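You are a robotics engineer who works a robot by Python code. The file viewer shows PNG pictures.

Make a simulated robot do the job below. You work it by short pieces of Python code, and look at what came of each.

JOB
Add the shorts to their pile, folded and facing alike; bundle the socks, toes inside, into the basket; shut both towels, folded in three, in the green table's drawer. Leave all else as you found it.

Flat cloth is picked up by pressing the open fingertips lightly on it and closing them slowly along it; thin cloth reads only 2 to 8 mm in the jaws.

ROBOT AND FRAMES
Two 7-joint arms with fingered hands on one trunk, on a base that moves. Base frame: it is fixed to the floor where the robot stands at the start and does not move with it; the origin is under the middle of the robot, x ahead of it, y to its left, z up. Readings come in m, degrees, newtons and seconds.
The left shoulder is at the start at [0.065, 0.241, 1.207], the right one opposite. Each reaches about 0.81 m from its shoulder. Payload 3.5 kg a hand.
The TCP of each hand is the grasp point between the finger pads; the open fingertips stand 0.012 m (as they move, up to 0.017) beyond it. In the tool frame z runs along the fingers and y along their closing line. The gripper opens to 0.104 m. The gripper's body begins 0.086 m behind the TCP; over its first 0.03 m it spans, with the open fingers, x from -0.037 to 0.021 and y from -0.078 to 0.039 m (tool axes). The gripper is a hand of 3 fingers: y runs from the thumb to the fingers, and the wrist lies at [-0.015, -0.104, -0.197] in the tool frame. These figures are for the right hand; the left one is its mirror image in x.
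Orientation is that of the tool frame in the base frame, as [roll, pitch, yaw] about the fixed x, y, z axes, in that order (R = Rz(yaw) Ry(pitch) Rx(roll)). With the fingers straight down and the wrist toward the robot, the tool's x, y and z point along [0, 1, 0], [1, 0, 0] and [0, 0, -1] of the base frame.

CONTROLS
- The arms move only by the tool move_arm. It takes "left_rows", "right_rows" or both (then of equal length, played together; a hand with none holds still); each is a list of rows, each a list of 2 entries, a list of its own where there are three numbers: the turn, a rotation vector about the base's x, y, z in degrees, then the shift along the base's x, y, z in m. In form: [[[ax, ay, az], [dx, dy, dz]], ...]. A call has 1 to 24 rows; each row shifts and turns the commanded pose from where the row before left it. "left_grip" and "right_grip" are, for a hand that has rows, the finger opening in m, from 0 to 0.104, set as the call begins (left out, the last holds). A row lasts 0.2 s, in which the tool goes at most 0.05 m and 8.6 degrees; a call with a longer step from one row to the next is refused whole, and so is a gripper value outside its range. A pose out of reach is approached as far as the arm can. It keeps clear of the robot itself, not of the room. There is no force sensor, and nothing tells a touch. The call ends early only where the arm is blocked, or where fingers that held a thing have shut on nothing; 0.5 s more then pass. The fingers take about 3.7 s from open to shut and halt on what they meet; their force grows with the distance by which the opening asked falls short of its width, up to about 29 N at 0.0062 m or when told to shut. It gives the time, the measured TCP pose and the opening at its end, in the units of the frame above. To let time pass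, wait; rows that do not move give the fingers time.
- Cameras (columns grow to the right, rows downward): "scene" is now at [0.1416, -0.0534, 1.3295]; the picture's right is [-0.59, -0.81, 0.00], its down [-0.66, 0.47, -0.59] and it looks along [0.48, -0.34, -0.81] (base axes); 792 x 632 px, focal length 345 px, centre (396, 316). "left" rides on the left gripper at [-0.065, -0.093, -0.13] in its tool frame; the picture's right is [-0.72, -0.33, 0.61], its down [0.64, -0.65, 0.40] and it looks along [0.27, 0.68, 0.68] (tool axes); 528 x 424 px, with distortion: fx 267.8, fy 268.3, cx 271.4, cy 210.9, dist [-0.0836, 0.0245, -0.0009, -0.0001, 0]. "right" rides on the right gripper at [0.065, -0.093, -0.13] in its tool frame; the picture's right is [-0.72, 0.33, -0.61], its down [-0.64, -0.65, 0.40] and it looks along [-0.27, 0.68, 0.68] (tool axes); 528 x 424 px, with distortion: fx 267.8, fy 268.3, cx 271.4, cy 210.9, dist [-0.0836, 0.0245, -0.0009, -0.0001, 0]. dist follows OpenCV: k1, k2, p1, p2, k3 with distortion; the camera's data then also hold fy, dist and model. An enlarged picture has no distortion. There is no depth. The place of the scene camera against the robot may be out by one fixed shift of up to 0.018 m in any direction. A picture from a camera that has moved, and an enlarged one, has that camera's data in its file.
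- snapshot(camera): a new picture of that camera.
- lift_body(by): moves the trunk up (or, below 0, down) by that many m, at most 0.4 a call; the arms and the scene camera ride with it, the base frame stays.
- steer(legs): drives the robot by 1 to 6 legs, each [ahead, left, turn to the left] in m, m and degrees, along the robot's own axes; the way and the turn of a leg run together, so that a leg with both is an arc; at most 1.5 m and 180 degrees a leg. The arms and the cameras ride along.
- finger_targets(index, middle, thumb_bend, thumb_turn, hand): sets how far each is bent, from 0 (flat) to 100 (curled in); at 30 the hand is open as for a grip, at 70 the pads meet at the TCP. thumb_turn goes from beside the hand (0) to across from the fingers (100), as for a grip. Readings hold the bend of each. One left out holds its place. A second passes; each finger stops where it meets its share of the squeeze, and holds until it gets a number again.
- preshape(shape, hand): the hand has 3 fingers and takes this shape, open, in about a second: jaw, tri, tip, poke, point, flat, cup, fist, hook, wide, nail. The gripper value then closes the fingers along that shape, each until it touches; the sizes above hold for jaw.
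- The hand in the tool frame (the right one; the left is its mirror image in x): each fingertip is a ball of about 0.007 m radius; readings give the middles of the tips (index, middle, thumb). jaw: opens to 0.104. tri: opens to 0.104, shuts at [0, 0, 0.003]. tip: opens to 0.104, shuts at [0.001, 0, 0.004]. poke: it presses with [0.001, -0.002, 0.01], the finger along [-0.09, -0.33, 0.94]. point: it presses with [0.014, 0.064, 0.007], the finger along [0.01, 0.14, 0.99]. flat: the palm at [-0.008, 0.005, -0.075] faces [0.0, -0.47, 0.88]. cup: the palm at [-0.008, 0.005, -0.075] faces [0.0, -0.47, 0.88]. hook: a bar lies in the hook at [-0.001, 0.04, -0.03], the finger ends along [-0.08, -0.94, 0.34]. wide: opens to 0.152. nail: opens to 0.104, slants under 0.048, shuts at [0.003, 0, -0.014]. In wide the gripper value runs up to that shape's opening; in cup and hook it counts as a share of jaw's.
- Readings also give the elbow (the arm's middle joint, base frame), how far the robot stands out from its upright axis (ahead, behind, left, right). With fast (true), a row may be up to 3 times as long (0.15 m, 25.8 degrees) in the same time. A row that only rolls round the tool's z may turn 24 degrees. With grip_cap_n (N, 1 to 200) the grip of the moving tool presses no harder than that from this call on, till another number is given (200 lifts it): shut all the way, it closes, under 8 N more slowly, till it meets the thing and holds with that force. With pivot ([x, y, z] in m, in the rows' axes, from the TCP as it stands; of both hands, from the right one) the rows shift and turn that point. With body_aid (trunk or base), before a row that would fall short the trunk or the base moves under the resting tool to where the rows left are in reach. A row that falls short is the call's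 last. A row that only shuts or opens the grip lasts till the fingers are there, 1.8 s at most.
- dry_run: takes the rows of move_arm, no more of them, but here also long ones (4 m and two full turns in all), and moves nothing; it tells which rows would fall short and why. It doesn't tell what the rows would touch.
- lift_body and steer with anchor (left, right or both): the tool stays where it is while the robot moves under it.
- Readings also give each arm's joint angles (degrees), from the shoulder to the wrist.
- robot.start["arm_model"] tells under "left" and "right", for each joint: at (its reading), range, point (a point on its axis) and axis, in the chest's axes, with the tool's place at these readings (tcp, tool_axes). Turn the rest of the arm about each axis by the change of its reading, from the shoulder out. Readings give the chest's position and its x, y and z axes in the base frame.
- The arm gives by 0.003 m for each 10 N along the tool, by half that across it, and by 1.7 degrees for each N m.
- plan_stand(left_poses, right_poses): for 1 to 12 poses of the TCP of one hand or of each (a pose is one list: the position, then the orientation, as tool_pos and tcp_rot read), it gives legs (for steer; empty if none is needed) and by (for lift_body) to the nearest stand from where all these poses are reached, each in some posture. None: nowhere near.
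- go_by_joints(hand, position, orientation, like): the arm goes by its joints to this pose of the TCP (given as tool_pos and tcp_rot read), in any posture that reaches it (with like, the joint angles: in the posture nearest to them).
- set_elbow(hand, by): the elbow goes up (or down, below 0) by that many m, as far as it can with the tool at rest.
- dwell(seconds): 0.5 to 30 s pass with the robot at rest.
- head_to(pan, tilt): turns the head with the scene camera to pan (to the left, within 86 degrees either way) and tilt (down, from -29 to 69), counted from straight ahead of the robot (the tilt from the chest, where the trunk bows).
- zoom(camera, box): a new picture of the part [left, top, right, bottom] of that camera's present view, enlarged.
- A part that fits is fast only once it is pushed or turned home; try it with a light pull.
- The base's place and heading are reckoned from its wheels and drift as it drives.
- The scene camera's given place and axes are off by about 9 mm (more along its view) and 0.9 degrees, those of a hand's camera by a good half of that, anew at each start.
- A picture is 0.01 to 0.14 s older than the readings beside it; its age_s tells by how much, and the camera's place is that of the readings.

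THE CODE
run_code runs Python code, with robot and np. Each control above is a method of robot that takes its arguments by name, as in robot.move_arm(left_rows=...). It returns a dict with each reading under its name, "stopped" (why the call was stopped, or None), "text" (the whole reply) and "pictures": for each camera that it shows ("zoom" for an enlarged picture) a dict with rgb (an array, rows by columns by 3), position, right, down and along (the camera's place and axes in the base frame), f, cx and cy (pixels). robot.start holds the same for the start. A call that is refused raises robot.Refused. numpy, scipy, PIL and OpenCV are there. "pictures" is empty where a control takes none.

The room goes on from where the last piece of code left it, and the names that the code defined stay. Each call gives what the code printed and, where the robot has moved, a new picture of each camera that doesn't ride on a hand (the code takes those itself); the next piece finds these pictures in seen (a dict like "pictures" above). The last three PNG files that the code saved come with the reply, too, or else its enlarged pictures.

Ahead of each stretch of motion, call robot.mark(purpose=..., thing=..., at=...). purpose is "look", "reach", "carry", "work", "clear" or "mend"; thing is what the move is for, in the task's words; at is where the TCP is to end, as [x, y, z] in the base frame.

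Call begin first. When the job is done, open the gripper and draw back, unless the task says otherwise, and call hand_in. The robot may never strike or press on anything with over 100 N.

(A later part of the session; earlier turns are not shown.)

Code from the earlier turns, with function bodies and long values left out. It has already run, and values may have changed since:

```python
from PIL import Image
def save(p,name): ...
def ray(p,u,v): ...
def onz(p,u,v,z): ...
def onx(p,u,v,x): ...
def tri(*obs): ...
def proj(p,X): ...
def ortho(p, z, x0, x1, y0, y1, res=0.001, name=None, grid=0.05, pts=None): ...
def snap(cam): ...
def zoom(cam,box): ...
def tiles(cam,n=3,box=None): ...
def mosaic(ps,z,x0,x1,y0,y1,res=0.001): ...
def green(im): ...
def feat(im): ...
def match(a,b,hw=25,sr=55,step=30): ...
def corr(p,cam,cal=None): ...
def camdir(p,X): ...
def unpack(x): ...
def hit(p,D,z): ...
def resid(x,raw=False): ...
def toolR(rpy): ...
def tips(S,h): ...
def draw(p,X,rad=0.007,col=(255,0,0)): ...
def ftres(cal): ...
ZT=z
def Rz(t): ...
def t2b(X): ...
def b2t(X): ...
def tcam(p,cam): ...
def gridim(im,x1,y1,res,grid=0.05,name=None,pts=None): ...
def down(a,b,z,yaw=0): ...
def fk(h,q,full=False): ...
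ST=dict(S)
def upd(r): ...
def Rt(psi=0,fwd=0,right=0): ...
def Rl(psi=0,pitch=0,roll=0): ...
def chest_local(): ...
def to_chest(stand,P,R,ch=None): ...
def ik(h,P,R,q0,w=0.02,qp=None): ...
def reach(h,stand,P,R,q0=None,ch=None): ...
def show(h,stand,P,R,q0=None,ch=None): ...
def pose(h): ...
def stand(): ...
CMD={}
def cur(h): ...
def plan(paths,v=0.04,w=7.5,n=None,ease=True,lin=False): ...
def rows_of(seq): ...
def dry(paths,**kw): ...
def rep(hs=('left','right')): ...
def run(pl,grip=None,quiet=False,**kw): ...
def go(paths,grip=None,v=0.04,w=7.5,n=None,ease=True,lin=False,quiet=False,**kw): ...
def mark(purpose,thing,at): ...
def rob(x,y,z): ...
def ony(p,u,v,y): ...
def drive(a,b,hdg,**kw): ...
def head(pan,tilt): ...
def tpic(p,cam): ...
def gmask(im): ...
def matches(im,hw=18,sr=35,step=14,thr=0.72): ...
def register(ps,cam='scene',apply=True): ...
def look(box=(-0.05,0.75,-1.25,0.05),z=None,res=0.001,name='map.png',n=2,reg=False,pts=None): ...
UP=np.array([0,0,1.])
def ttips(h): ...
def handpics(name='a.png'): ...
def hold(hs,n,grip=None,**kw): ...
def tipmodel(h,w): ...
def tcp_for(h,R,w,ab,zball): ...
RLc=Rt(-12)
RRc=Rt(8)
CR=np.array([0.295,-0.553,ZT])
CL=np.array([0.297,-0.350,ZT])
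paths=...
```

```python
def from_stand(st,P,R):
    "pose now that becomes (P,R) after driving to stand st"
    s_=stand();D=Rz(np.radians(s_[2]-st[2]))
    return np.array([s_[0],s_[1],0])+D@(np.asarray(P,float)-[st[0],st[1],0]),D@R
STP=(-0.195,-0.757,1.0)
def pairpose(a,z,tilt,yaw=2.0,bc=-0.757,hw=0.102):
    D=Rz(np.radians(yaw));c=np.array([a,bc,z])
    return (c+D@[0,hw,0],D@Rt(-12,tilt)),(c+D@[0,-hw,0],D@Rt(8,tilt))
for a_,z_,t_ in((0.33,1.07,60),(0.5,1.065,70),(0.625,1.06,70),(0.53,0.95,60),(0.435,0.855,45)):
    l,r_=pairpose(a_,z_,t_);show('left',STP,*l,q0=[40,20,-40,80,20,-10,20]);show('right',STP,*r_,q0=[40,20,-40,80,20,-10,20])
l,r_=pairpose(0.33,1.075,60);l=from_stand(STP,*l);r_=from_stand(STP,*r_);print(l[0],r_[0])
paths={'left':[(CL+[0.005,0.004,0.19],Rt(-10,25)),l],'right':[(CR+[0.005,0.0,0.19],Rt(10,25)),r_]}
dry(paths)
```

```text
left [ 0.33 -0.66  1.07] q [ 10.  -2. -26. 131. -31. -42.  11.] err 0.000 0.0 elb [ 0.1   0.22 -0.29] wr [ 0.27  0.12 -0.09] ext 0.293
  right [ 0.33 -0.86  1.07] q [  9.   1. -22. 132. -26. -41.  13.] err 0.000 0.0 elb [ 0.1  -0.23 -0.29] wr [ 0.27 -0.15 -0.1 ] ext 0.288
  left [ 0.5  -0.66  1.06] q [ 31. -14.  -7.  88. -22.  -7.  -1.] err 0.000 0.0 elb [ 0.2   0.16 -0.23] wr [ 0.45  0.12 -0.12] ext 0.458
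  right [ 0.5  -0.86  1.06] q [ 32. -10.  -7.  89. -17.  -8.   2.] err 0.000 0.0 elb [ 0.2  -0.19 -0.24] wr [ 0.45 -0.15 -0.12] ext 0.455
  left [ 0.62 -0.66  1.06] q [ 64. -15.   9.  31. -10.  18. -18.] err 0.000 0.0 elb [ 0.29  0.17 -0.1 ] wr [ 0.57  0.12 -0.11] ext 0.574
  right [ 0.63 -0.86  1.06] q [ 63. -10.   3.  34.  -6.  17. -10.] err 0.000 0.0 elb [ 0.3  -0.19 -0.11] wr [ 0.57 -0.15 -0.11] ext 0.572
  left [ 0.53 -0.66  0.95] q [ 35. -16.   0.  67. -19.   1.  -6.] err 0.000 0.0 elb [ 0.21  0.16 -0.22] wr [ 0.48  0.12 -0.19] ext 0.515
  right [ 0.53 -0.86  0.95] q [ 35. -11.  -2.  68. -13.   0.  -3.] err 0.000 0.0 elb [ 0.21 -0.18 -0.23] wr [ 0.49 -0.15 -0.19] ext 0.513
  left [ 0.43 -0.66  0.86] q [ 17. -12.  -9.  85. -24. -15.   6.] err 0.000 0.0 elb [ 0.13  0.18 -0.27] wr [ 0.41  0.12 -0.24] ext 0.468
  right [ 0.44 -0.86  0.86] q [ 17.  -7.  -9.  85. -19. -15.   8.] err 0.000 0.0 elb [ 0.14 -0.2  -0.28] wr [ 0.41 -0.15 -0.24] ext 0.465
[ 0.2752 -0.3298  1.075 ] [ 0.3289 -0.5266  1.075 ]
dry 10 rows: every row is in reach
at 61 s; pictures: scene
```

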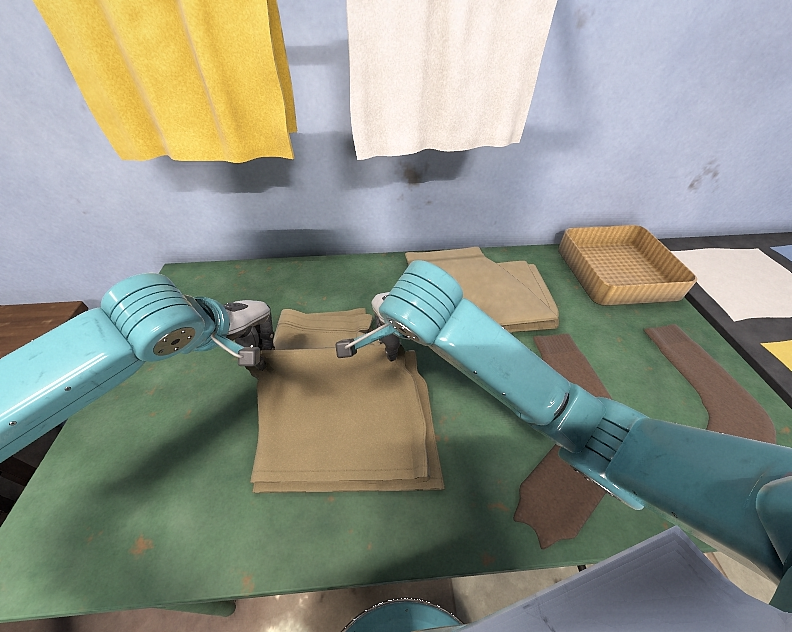

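```python
mark('carry','shorts',[0.33,-0.86,1.075])
go(paths,v=0.025,w=6)
save(zoom('scene',[180,200,560,503]),'a.png')
Image.fromarray(np.hstack([snap('left')['rgb'],snap('right')['rgb']]).astype(np.uint8)).save('b.png')
print(ST['left_elbow'],ST['right_elbow'])
```

```text
left t=64.1 P [ 0.2742 -0.3302  1.0743] w 0.0000 bend [70.0, 71.0, 63.0, 100.0] q [ 52  36 -71 132 -37 -78  66] err [-1.  -0.4 -0.7] 0.5
right t=64.1 P [ 0.3286 -0.5251  1.0755] w 0.0000 bend [70.0, 71.0, 66.0, 100.0] q [ 34  32 -51 133 -38 -66  57] err [-0.3  1.5  0.5] 0.3
[0.389, 0.319, 1.031] [0.621, -0.424, 0.979]
at 65 s; pictures: scene, a.png, b.png
```

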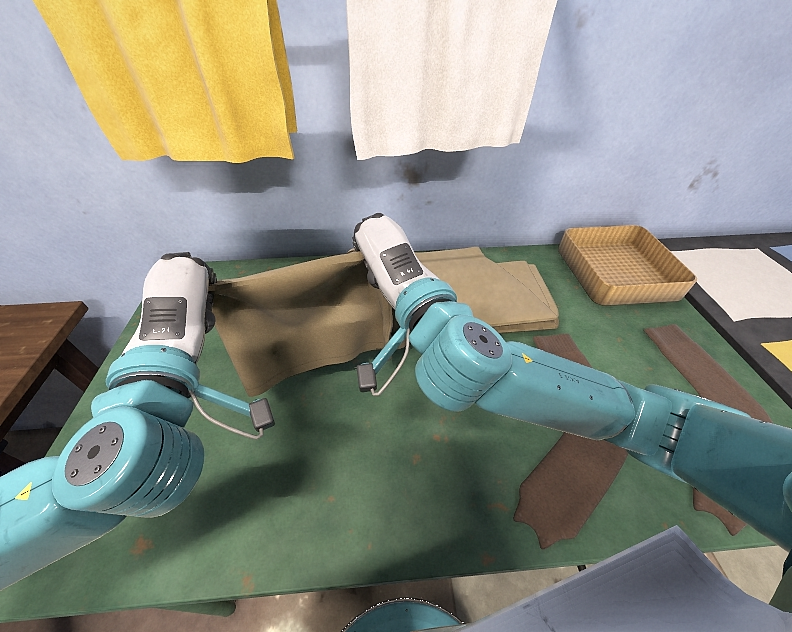

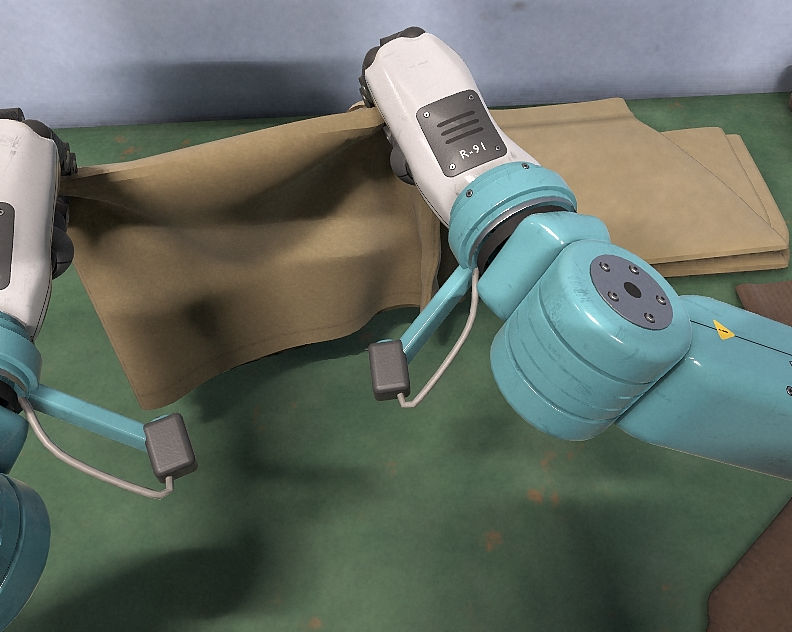

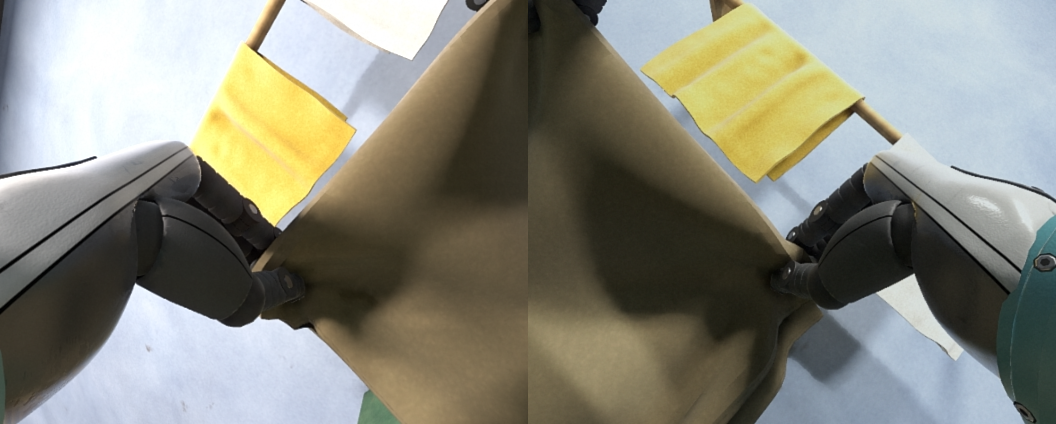

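```python
drive(-0.203,STP[1],STP[2]);head(0,45)
PS=look((0,0.75,-1.25,-0.4),n=2,reg=True);rep();print(stand())
save(zoom('scene',[220,200,600,503]),'a.png')
```

```text
drive [-0.022 -0.208] None stand [-0.2008 -0.7582  0.5561] t 67.6
reg n 289/334 scale 1.0003 dth 0.26 shift at centre [-2.   7.3] mm centre [ 0.5  -0.37]
left t=69.0 P [ 0.3176 -0.66    1.0739] w 0.0000 bend [70.0, 71.0, 64.0, 100.0] q [ 52  36 -71 132 -37 -78  66]
right t=69.0 P [ 0.3254 -0.8616  1.0747] w 0.0000 bend [70.0, 71.0, 66.0, 100.0] q [ 34  32 -51 132 -38 -65  57]
[-0.2011 -0.7545  0.814 ]
at 69 s; pictures: scene, map.png, a.png
```

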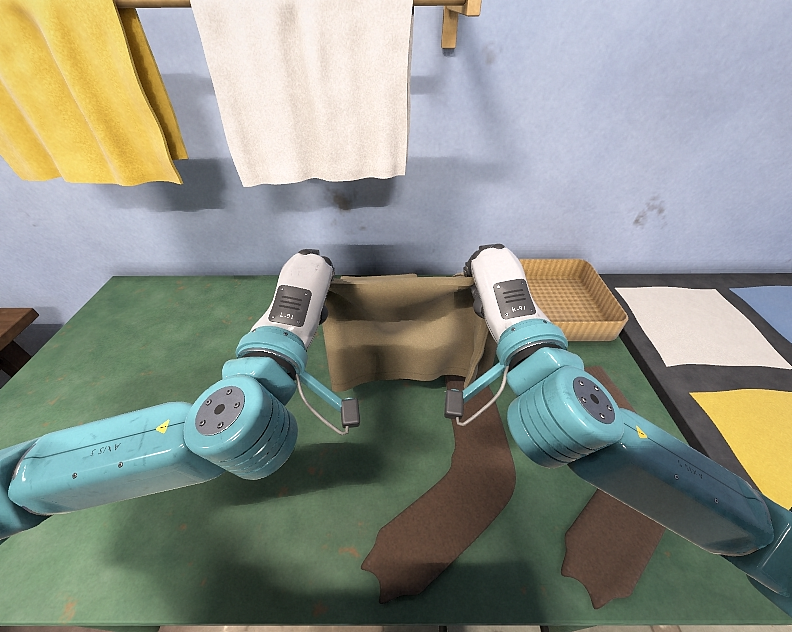

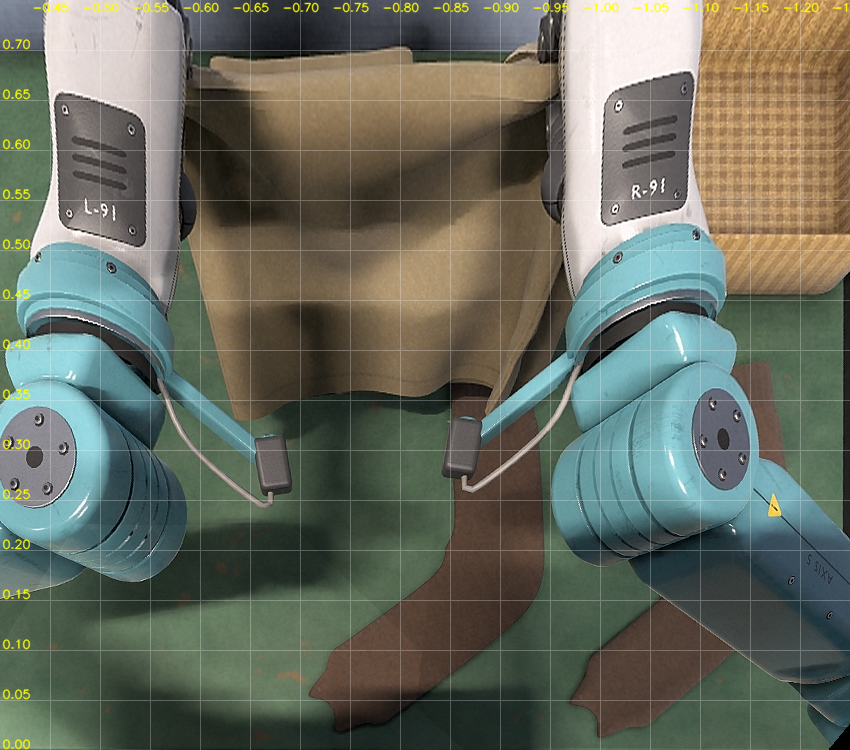

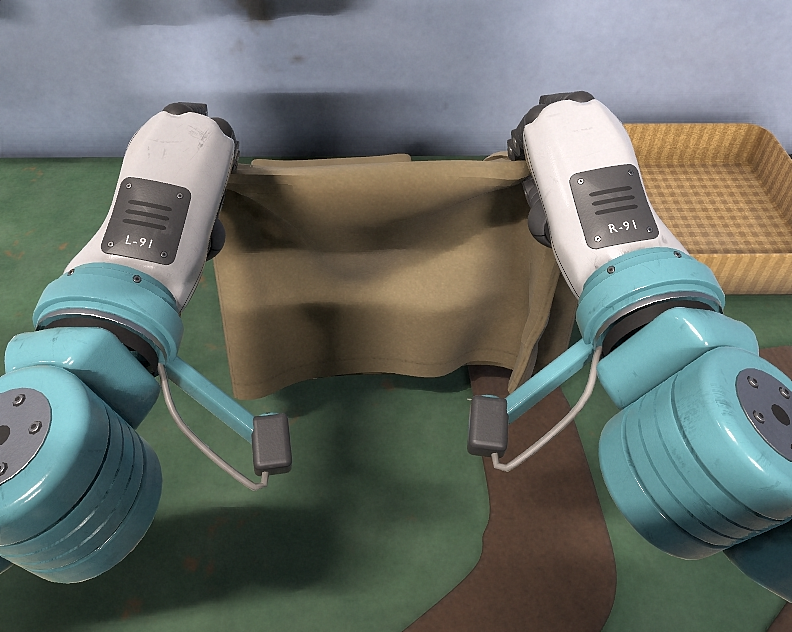

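```python
def pp(seq):
    L_=[];R_=[]
    for a_,z_,t_ in seq:
        l,r_=pairpose(a_,z_,t_,bc=-0.759,hw=0.101);L_.append(l);R_.append(r_)
    return {'left':L_,'right':R_}
for am in (0.63,0.62,0.61):
    paths=pp([(0.46,1.068,72),(am-0.01,1.068,70),(am,1.045,66),(am-0.025,1.0,62),(0.52,0.92,54),(0.435,0.858,45)])
    if dry(paths): break
print(am)
paths=pp([(0.46,1.068,72),(am,1.068,69)])
if dry(paths):
    mark('carry','shorts',[0.435,-0.86,0.858])
    go(paths,v=0.025)
    save(zoom('scene',[260,170,560,409]),'a.png')
    Image.fromarray(np.hstack([snap('left')['rgb'],snap('right')['rgb']]).astype(np.uint8)).save('b.png')
```

```text
dry 17 rows: every row is in reach
0.63
dry 9 rows: every row is in reach
left t=72.9 P [ 0.6266 -0.6585  1.0689] w 0.0000 bend [70.0, 71.0, 64.0, 100.0] q [ 79  -4 -77  17 -81 -32 140] err [ 0.1 -0.4  0.9] 0.2
right t=72.9 P [ 0.6337 -0.8597  1.0684] w 0.0000 bend [70.0, 71.0, 66.0, 100.0] q [  76   -1  -61   19 -100  -29  148] err [0.2 0.3 0.4] 0.3
at 74 s; pictures: scene, a.png, b.png
```

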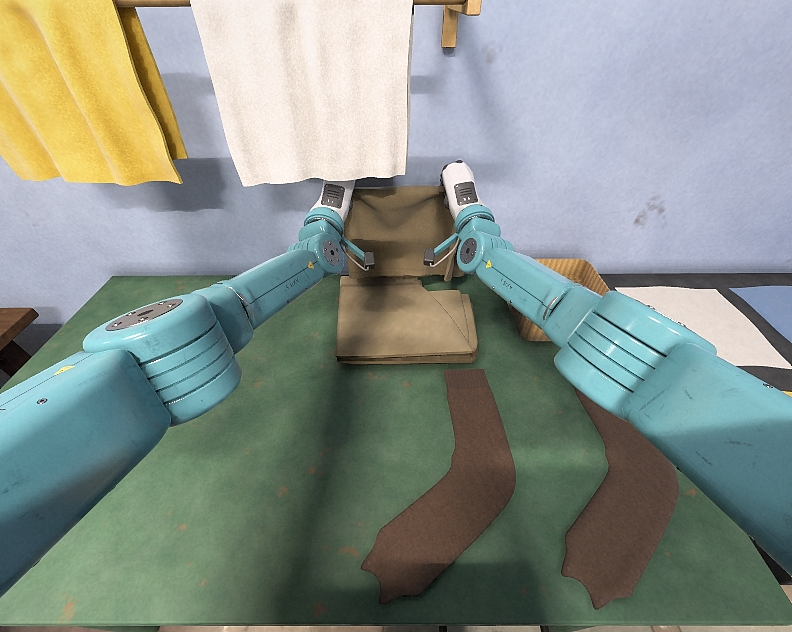

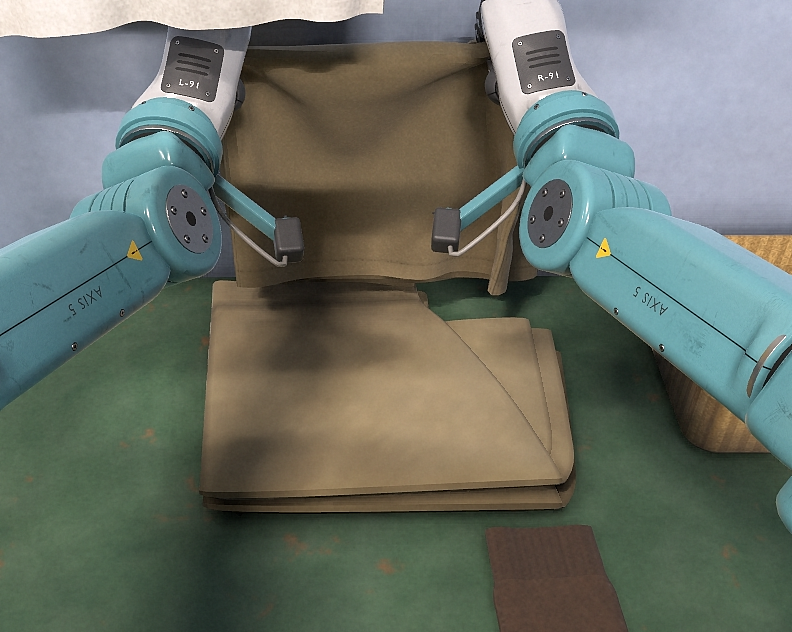

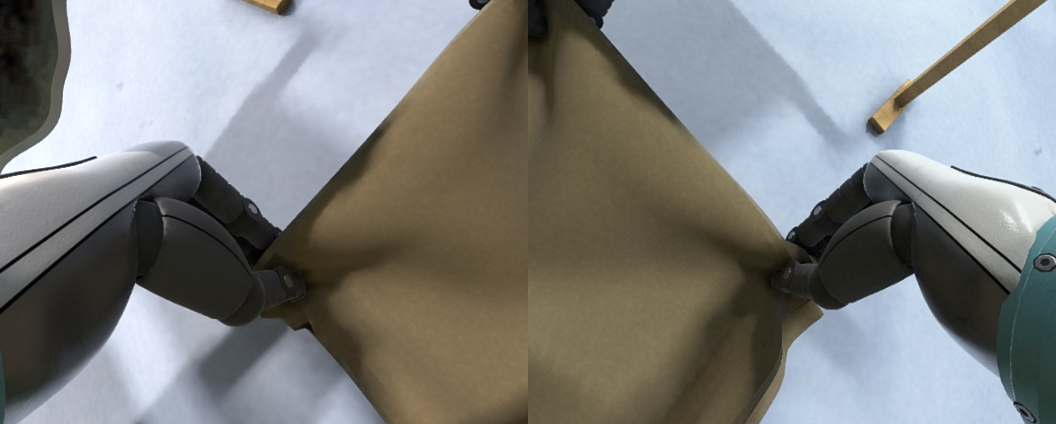

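```python
def pp(seq,bc=-0.755):
    L_=[];R_=[]
    for a_,z_,t_ in seq:
        l,r_=pairpose(a_,z_,t_,bc=bc,hw=0.101);L_.append(l);R_.append(r_)
    return {'left':L_,'right':R_}
paths=pp([(0.622,1.042,66),(0.59,0.995,62),(0.52,0.925,54),(0.455,0.875,47)])
if dry(paths):
    go(paths,v=0.02)
    save(zoom('scene',[260,200,560,439]),'a.png')
    Image.fromarray(np.hstack([snap('left')['rgb'],snap('right')['rgb']]).astype(np.uint8)).save('b.png')
    PS=look((0.3,0.75,-1.05,-0.5),z=0.84,res=0.0006,n=3)
```

```text
dry 8 rows: every row is in reach
left t=77.4 P [ 0.4516 -0.6545  0.8752] w 0.0000 bend [70.0, 71.0, 64.0, 100.0] q [ 49  23 -71  80 -43 -48  88] err [ 0.1 -0.4  0.2] 0.4
right t=77.4 P [ 0.4578 -0.8563  0.8754] w 0.0000 bend [70.0, 71.0, 66.0, 100.0] q [ 36  18 -48  81 -47 -35  76] err [-0.7 -0.3  0.4] 0.3
at 78 s; pictures: scene, a.png, b.png, map.png
```

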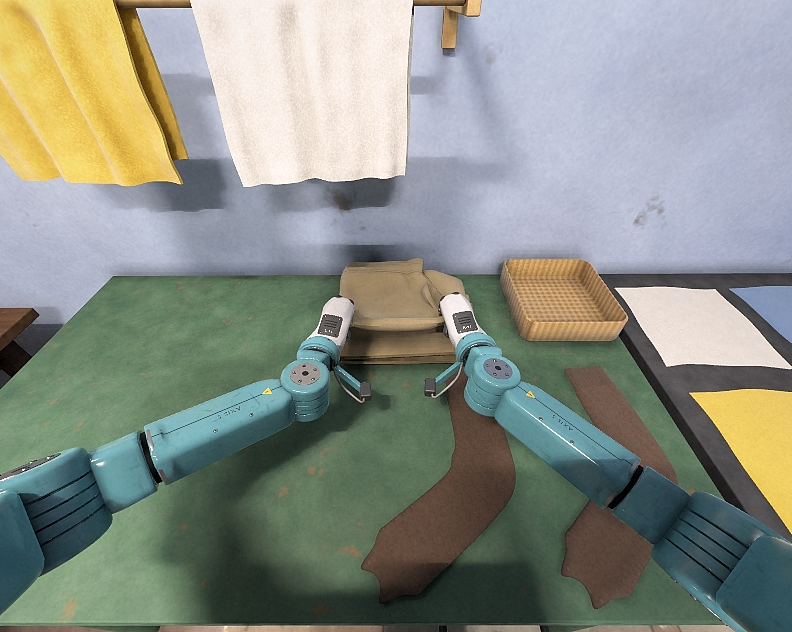

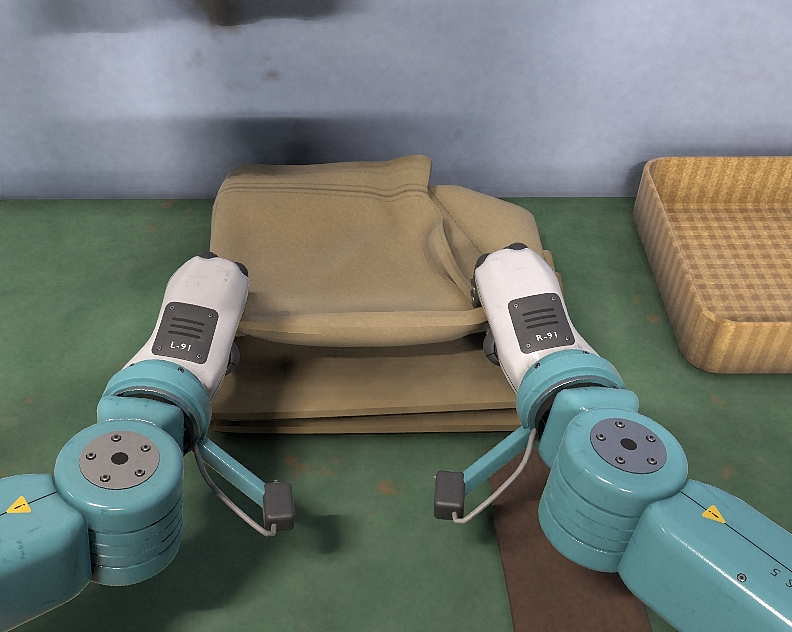

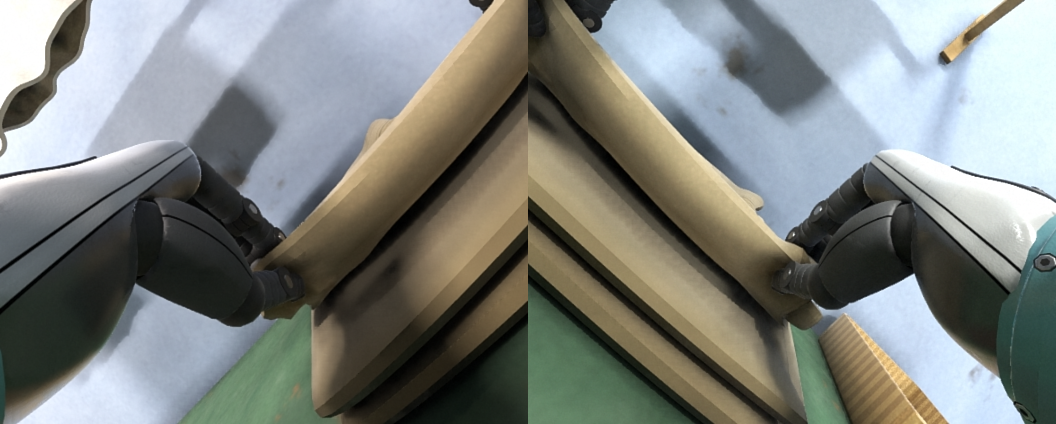

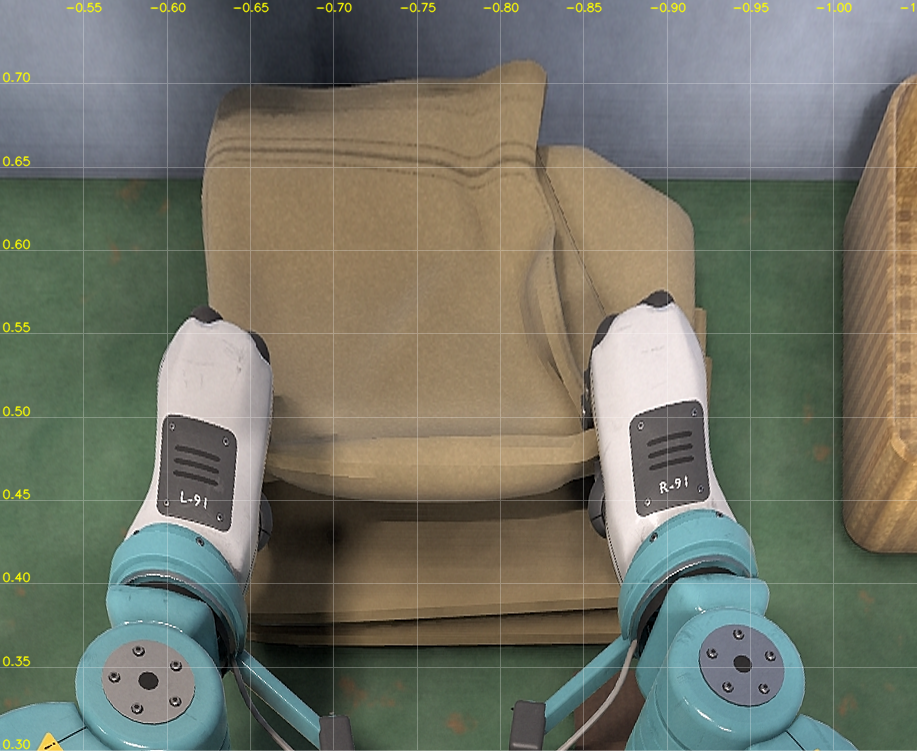

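```python
paths=pp([(0.422,0.858,50)])
if dry(paths):
    go(paths,v=0.012)
    Image.fromarray(np.hstack([snap('left')['rgb'],snap('right')['rgb']]).astype(np.uint8)).save('b.png')
    PS=look((0.3,0.75,-1.05,-0.5),z=0.84,res=0.0006,n=3)
```

```text
dry 3 rows: every row is in reach
left t=79.0 P [ 0.4188 -0.6542  0.8595] w 0.0000 bend [70.0, 71.0, 64.0, 100.0] q [ 44  24 -72  84 -52 -51  93] err [ 0.3 -0.1  1.5] 0.4
right t=79.0 P [ 0.4249 -0.8564  0.8592] w 0.0000 bend [70.0, 71.0, 66.0, 100.0] q [ 30  18 -48  84 -59 -36  84] err [-0.7 -0.5  1.2] 0.4
at 79 s; pictures: scene, b.png, map.png
```

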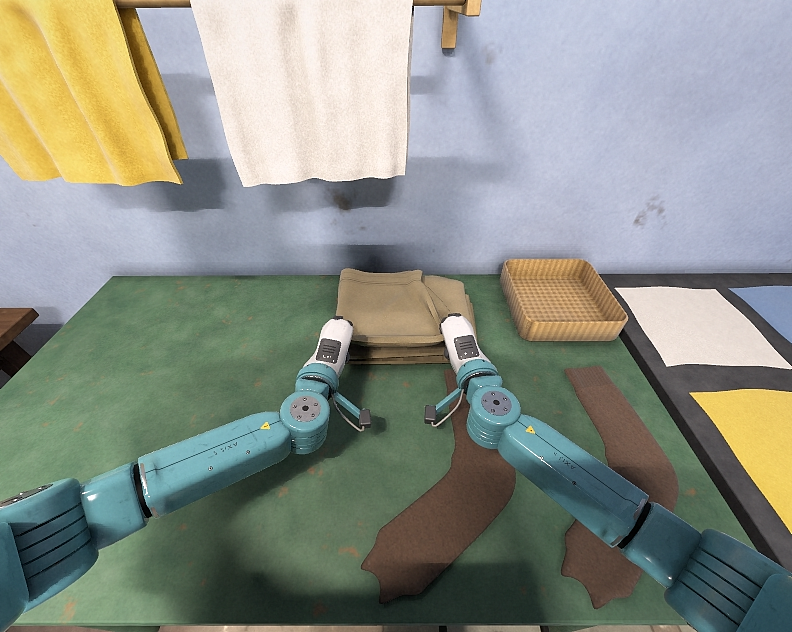

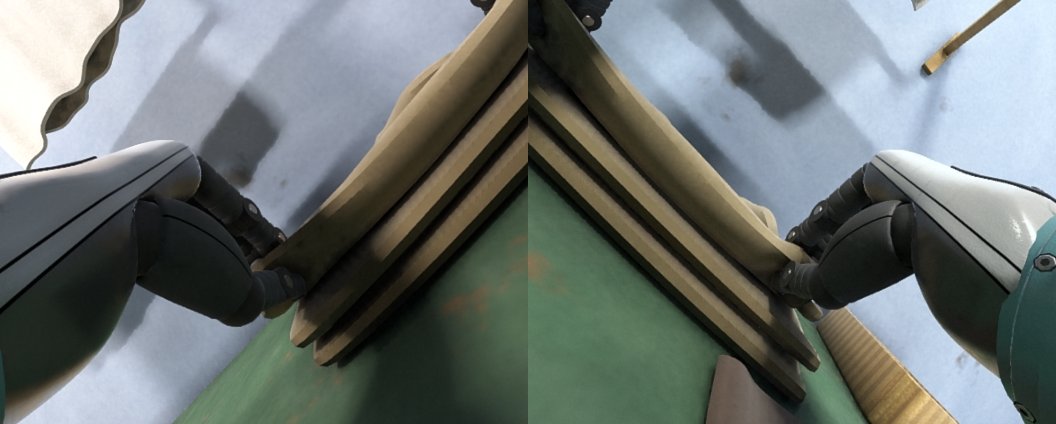

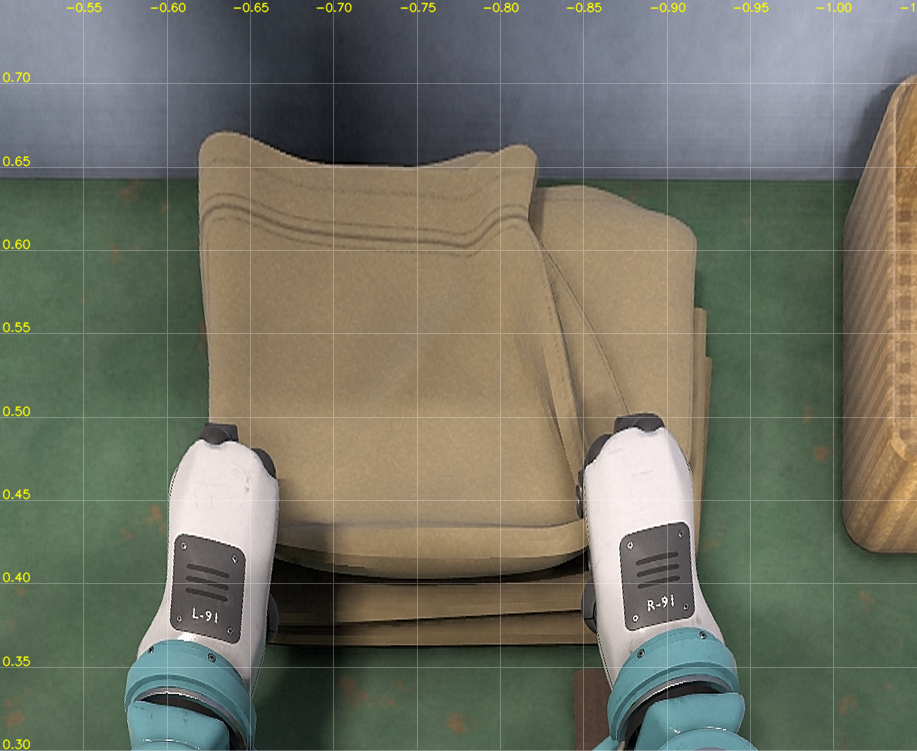

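```python
STS=(-0.26,-0.90,5.0)
T2p=np.array([0.066,-1.025,ZT]);C2p=np.array([0.358,-1.135,ZT]);RT=Rt(-52);RC=Rt(5)
for P_,R_,h in((T2p+0.015*UP,RT,'left'),([0.069,-0.763,0.82],RT,'left'),(C2p+0.015*UP,RC,'right'),([0.355,-0.893,0.82],RC,'right')): show(h,STS,P_,R_)
rel=pp([(0.416,0.872,50)])
pl=plan(rel,n=6,ease=False)
lp=from_stand(STS,[0.10,-0.86,0.93],Rt(-45));rp=from_stand(STS,C2p+[-0.03,0,0.11],RC);print(lp[0],rp[0])
b1=pp([(0.416,0.872,50),(0.365,0.89,46)])
paths={'left':b1['left']+[lp],'right':b1['right']+[rp]}
if dry(paths):
    mark('clear','shorts',rp[0])
    p2=plan(paths,v=0.035)
    save_cmd=dict(CMD);CMD.update({h:pl[h][-1] for h in pl})
    p2=plan({h:paths[h][1:] for h in paths},v=0.035);CMD.update(save_cmd)
    run({h:pl[h]+p2[h][1:] for h in pl},grip={'left':0.045,'right':0.045})
    PS=look((0.3,0.75,-1.05,-0.5),z=0.84,res=0.0006,n=3)
    save(zoom('scene',[300,230,520,405]),'a.png')
```

```text
left [ 0.07 -1.02  0.81] q [ 35.  -0. -73. 102.  14. -75.  23.] err 0.000 0.0 elb [ 0.2   0.21 -0.24] wr [ 0.25 -0.05 -0.17] ext 0.411
  left [ 0.07 -0.76  0.82] q [ 42.  53. -72. 129.  37. -53.  18.] err 0.000 0.0 elb [ 0.16  0.46 -0.15] wr [ 0.28  0.21 -0.16] ext 0.303
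  right [ 0.36 -1.14  0.81] q [ 42.  34. -37.  82.  29. -61.  28.] err 0.000 0.0 elb [ 0.21 -0.4  -0.18] wr [ 0.47 -0.3  -0.14] ext 0.475
  right [ 0.36 -0.89  0.82] q [ 47.  -3. -35.  66.  -1. -70.  36.] err 0.000 0.0 elb [ 0.26 -0.21 -0.19] wr [ 0.49 -0.06 -0.13] ext 0.519
[ 0.1609 -0.7409  0.93  ] [ 0.3683 -1.0318  0.9089]
dry 11 rows: every row is in reach
left t=83.2 P [ 0.1598 -0.7401  0.9304] w 0.0451 bend [52.0, 52.0, 53.0, 100.0] q [ 66  32 -77 132  41 -77  44] err [-1.1  0.8  0.4] 0.3
right t=83.2 P [ 0.3677 -1.0329  0.9095] w 0.0458 bend [53.0, 53.0, 52.0, 100.0] q [ 46  44 -37 101  36 -76  35] err [-0.5 -1.1  0.6] 0.1
at 83 s; pictures: scene, map.png, a.png
```

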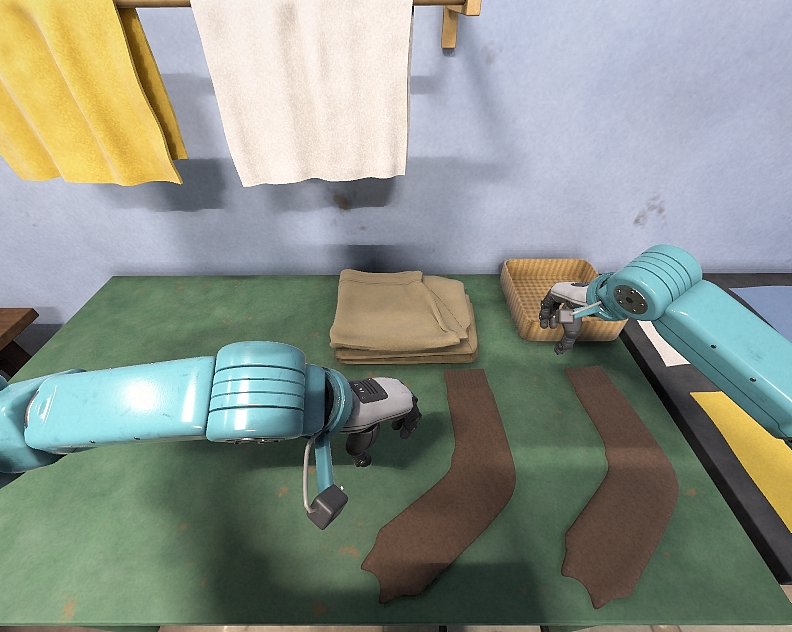

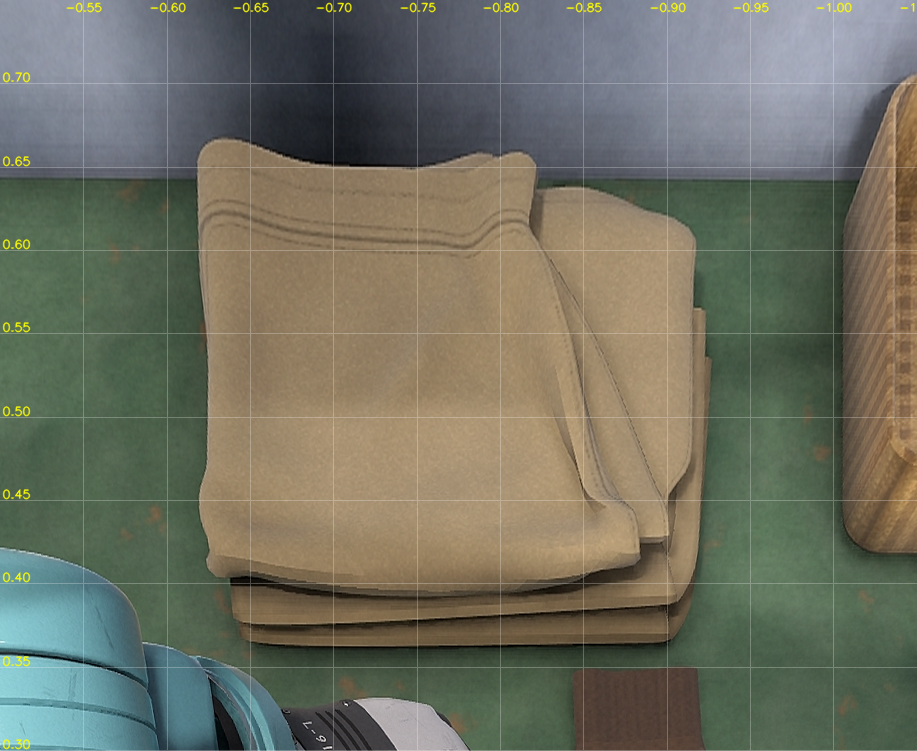

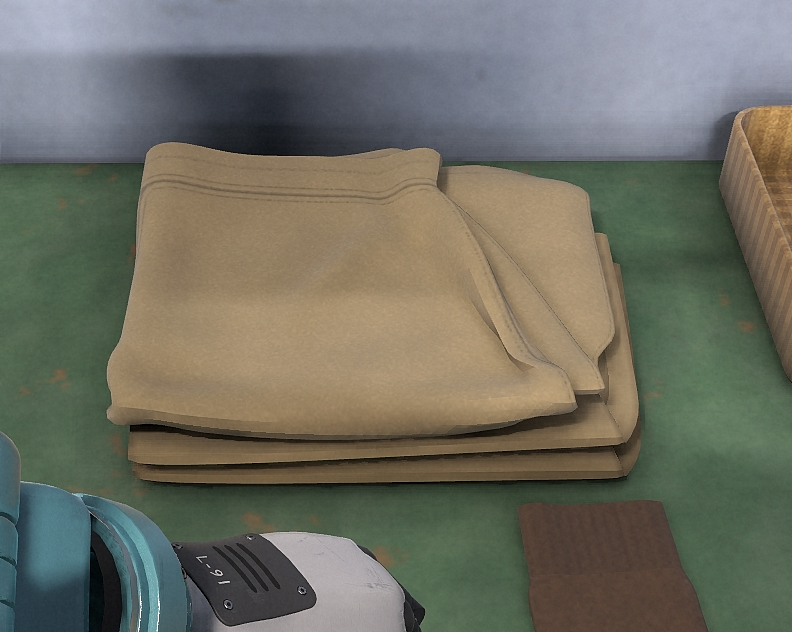

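```python
mark('reach','socks',C2p+0.015*UP)
drive(*STS)
PS=look((-0.05,0.75,-1.3,-0.6),z=ZT+0.004,res=0.0008,n=3,reg=True);rep();print(stand())
Image.fromarray(np.hstack([snap('left')['rgb'],snap('right')['rgb']]).astype(np.uint8)).save('b.png')
save(zoom('right',[60,0,300,193]),'a.png')
```

```text
drive [-0.066 -0.142] None stand [-0.259  -0.9015  5.114 ] t 84.9
reg n 496/542 scale 0.9997 dth -0.03 shift at centre [0.9 0.9] mm centre [ 0.45 -0.61]
left t=84.9 P [ 0.101  -0.8571  0.9307] w 0.0451 bend [52.0, 52.0, 53.0, 100.0] q [ 66  32 -77 131  42 -76  44]
right t=84.9 P [ 0.3291 -1.133   0.9093] w 0.0458 bend [53.0, 53.0, 52.0, 100.0] q [ 46  44 -37 101  36 -76  35]
[-0.2583 -0.9002  5.0816]
at 85 s; pictures: scene, map.png, b.png, a.png
```

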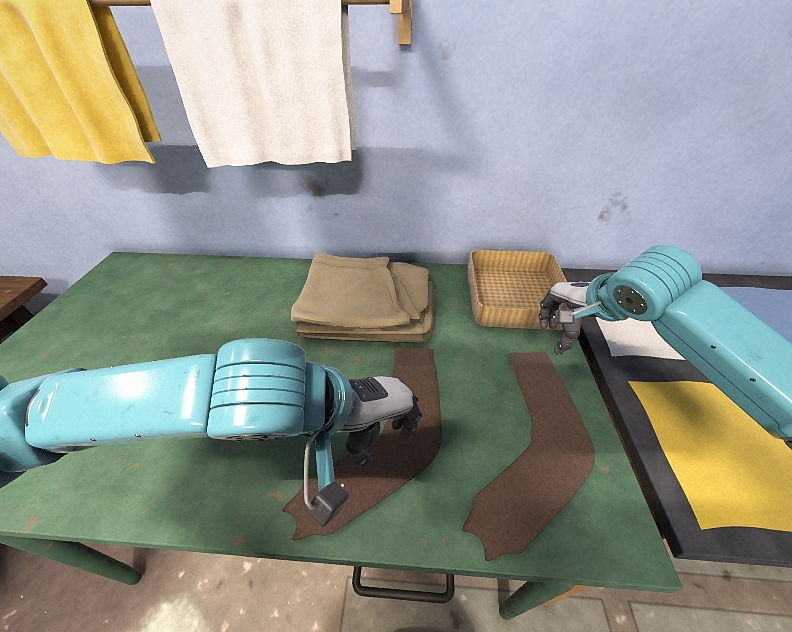

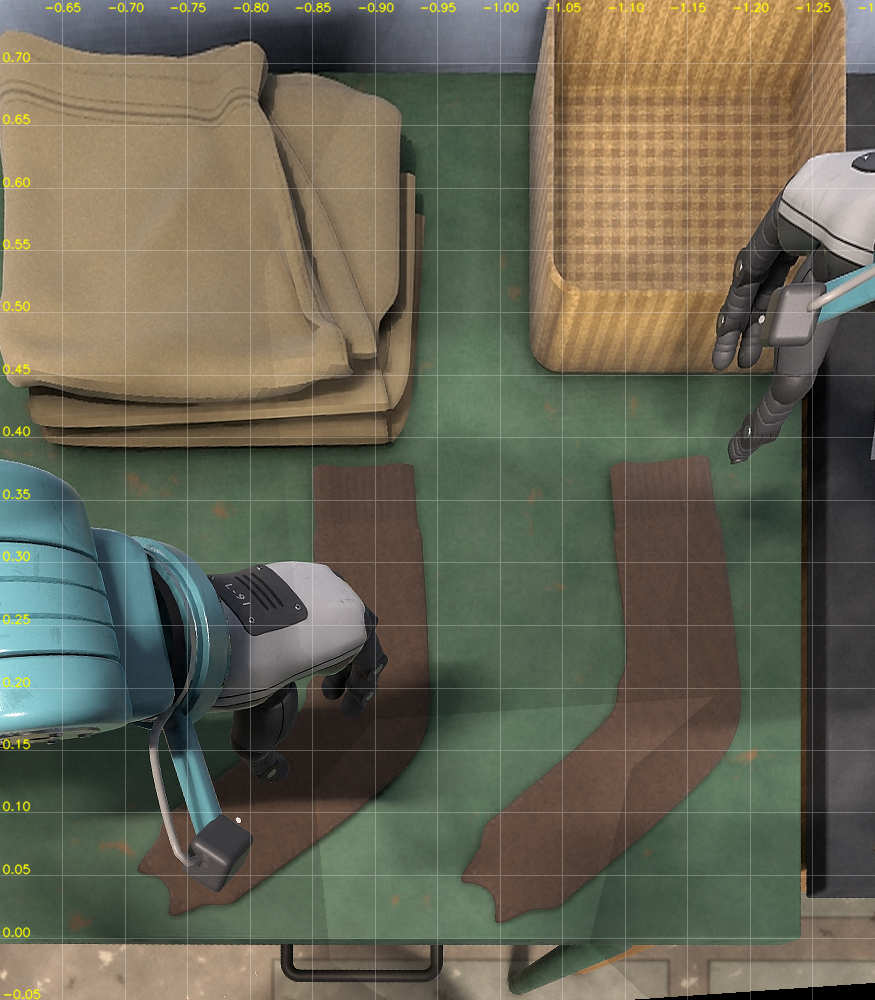

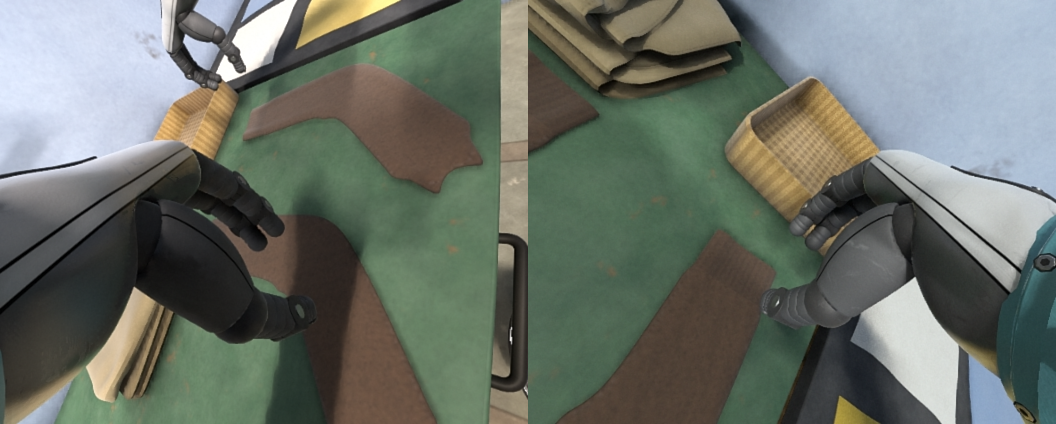

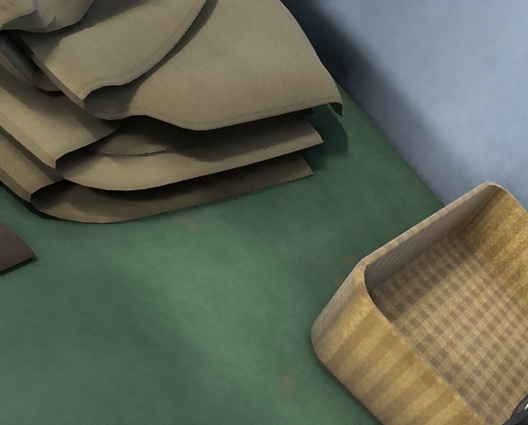

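```python
T2p=np.array([0.063,-1.020,ZT]);C2p=np.array([0.348,-1.131,ZT]);RT=Rt(-50);RC=Rt(5)
paths={'left':[(T2p+[0.005,0.02,0.06],RT),(T2p+0.022*UP,RT)],'right':[(C2p+[-0.003,0,0.05],RC),(C2p+0.022*UP,RC)]}
if dry(paths):
    go(paths,v=0.035,quiet=True)
    go({'left':[(T2p+0.0125*UP,RT)],'right':[(C2p+0.0125*UP,RC)]},n=2)
    handpics('a.png')
    hold(['left','right'],8,{'left':0,'right':0})
    handpics('b.png')
```

```text
dry 7 rows: every row is in reach
left t=87.9 P [ 0.0627 -1.0209  0.8134] w 0.0448 bend [53.0, 53.0, 53.0, 100.0] q [ 55   3 -92 103  21 -69  48] err [-0.3 -0.9  2. ] 0.2
right t=87.9 P [ 0.3484 -1.1312  0.8136] w 0.0458 bend [53.0, 53.0, 52.0, 100.0] q [ 41  37 -40  86  30 -61  32] err [ 0.4 -0.2  2.2] 0.3
left t=92.0 P [ 0.0629 -1.0207  0.8135] w 0.0000 bend [71.0, 71.0, 70.0, 100.0] q [ 55   3 -92 103  21 -69  48] err [-0.1 -0.7  2.1] 0.2
right t=92.0 P [ 0.3476 -1.13    0.8136] w 0.0000 bend [70.0, 72.0, 67.0, 100.0] q [ 42  37 -40  86  30 -61  32] err [-0.4  1.   2.2] 0.3
at 92 s; pictures: scene, a.png, b.png
```

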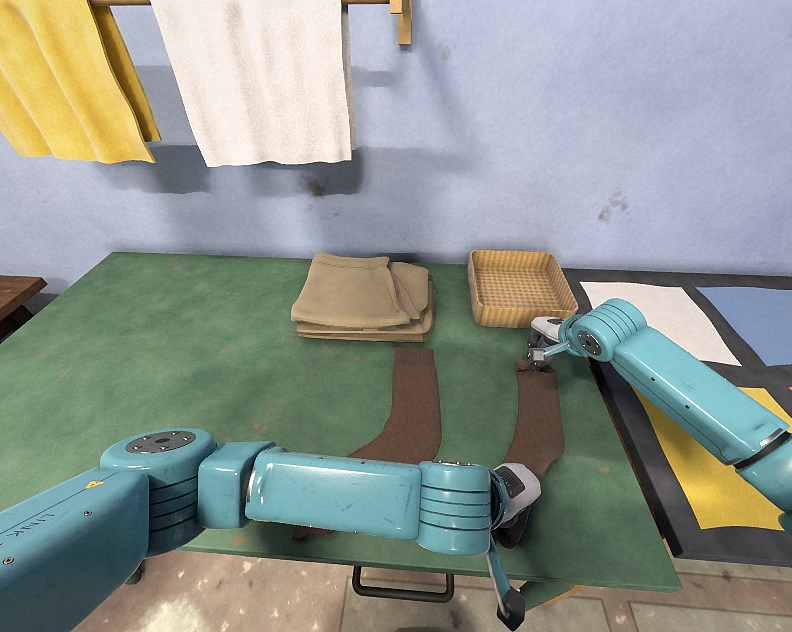

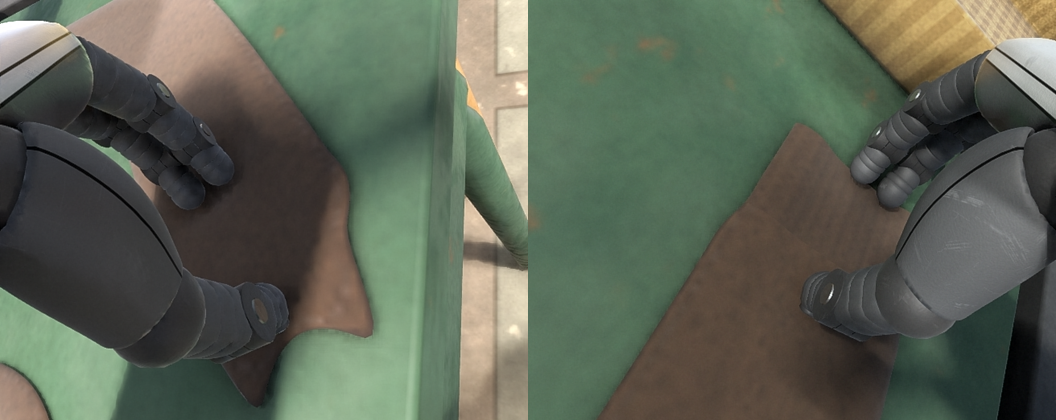

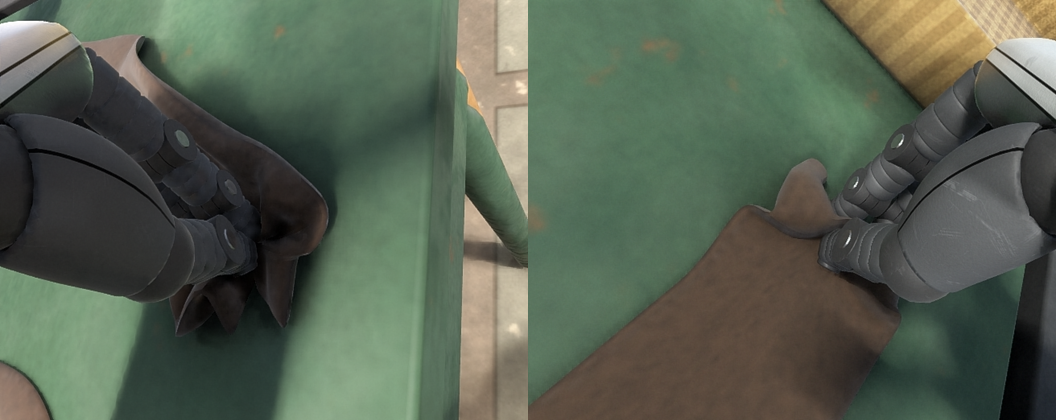

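```python
fa=np.array([0.6,-0.8,0]);T1p=np.array([0.066,-0.761,ZT]);C1p=np.array([0.346,-0.890,ZT])
T1q=T1p+0.022*fa;C1q=C1p+[-0.022,0,0];RT1=Rt(-53);RC1=Rt(2)
paths={'left':[(T2p+[0.012,0.005,0.06],RT),(T1q+[0,-0.10,0.085],RT1),(T1q+[0,-0.035,0.06],RT1)],
       'right':[(C2p+[-0.02,0.02,0.06],RC),(C1q+[0,-0.10,0.085],RC1),(C1q+[0,-0.035,0.06],RC1)]}
if dry(paths):
    mark('carry','socks',C1q+0.02*UP)
    go(paths,v=0.028)
    PS=look((-0.05,0.45,-1.15,-0.6),z=ZT+0.004,res=0.0007,n=3)
    Image.fromarray(np.hstack([snap('left')['rgb'],snap('right')['rgb']]).astype(np.uint8)).save('b.png')
```

```text
dry 9 rows: every row is in reach
left t=94.7 P [ 0.079  -0.8137  0.8594] w 0.0000 bend [72.0, 71.0, 70.0, 100.0] q [ 60  44 -85 131  37 -59  32] err [-0.2 -0.1  0.5] 0.2
right t=94.7 P [ 0.3242 -0.9248  0.8595] w 0.0000 bend [70.0, 72.0, 67.0, 100.0] q [ 51  12 -51  86  12 -82  51] err [0.2 0.2 0.6] 0.3
at 95 s; pictures: scene, map.png, b.png
```

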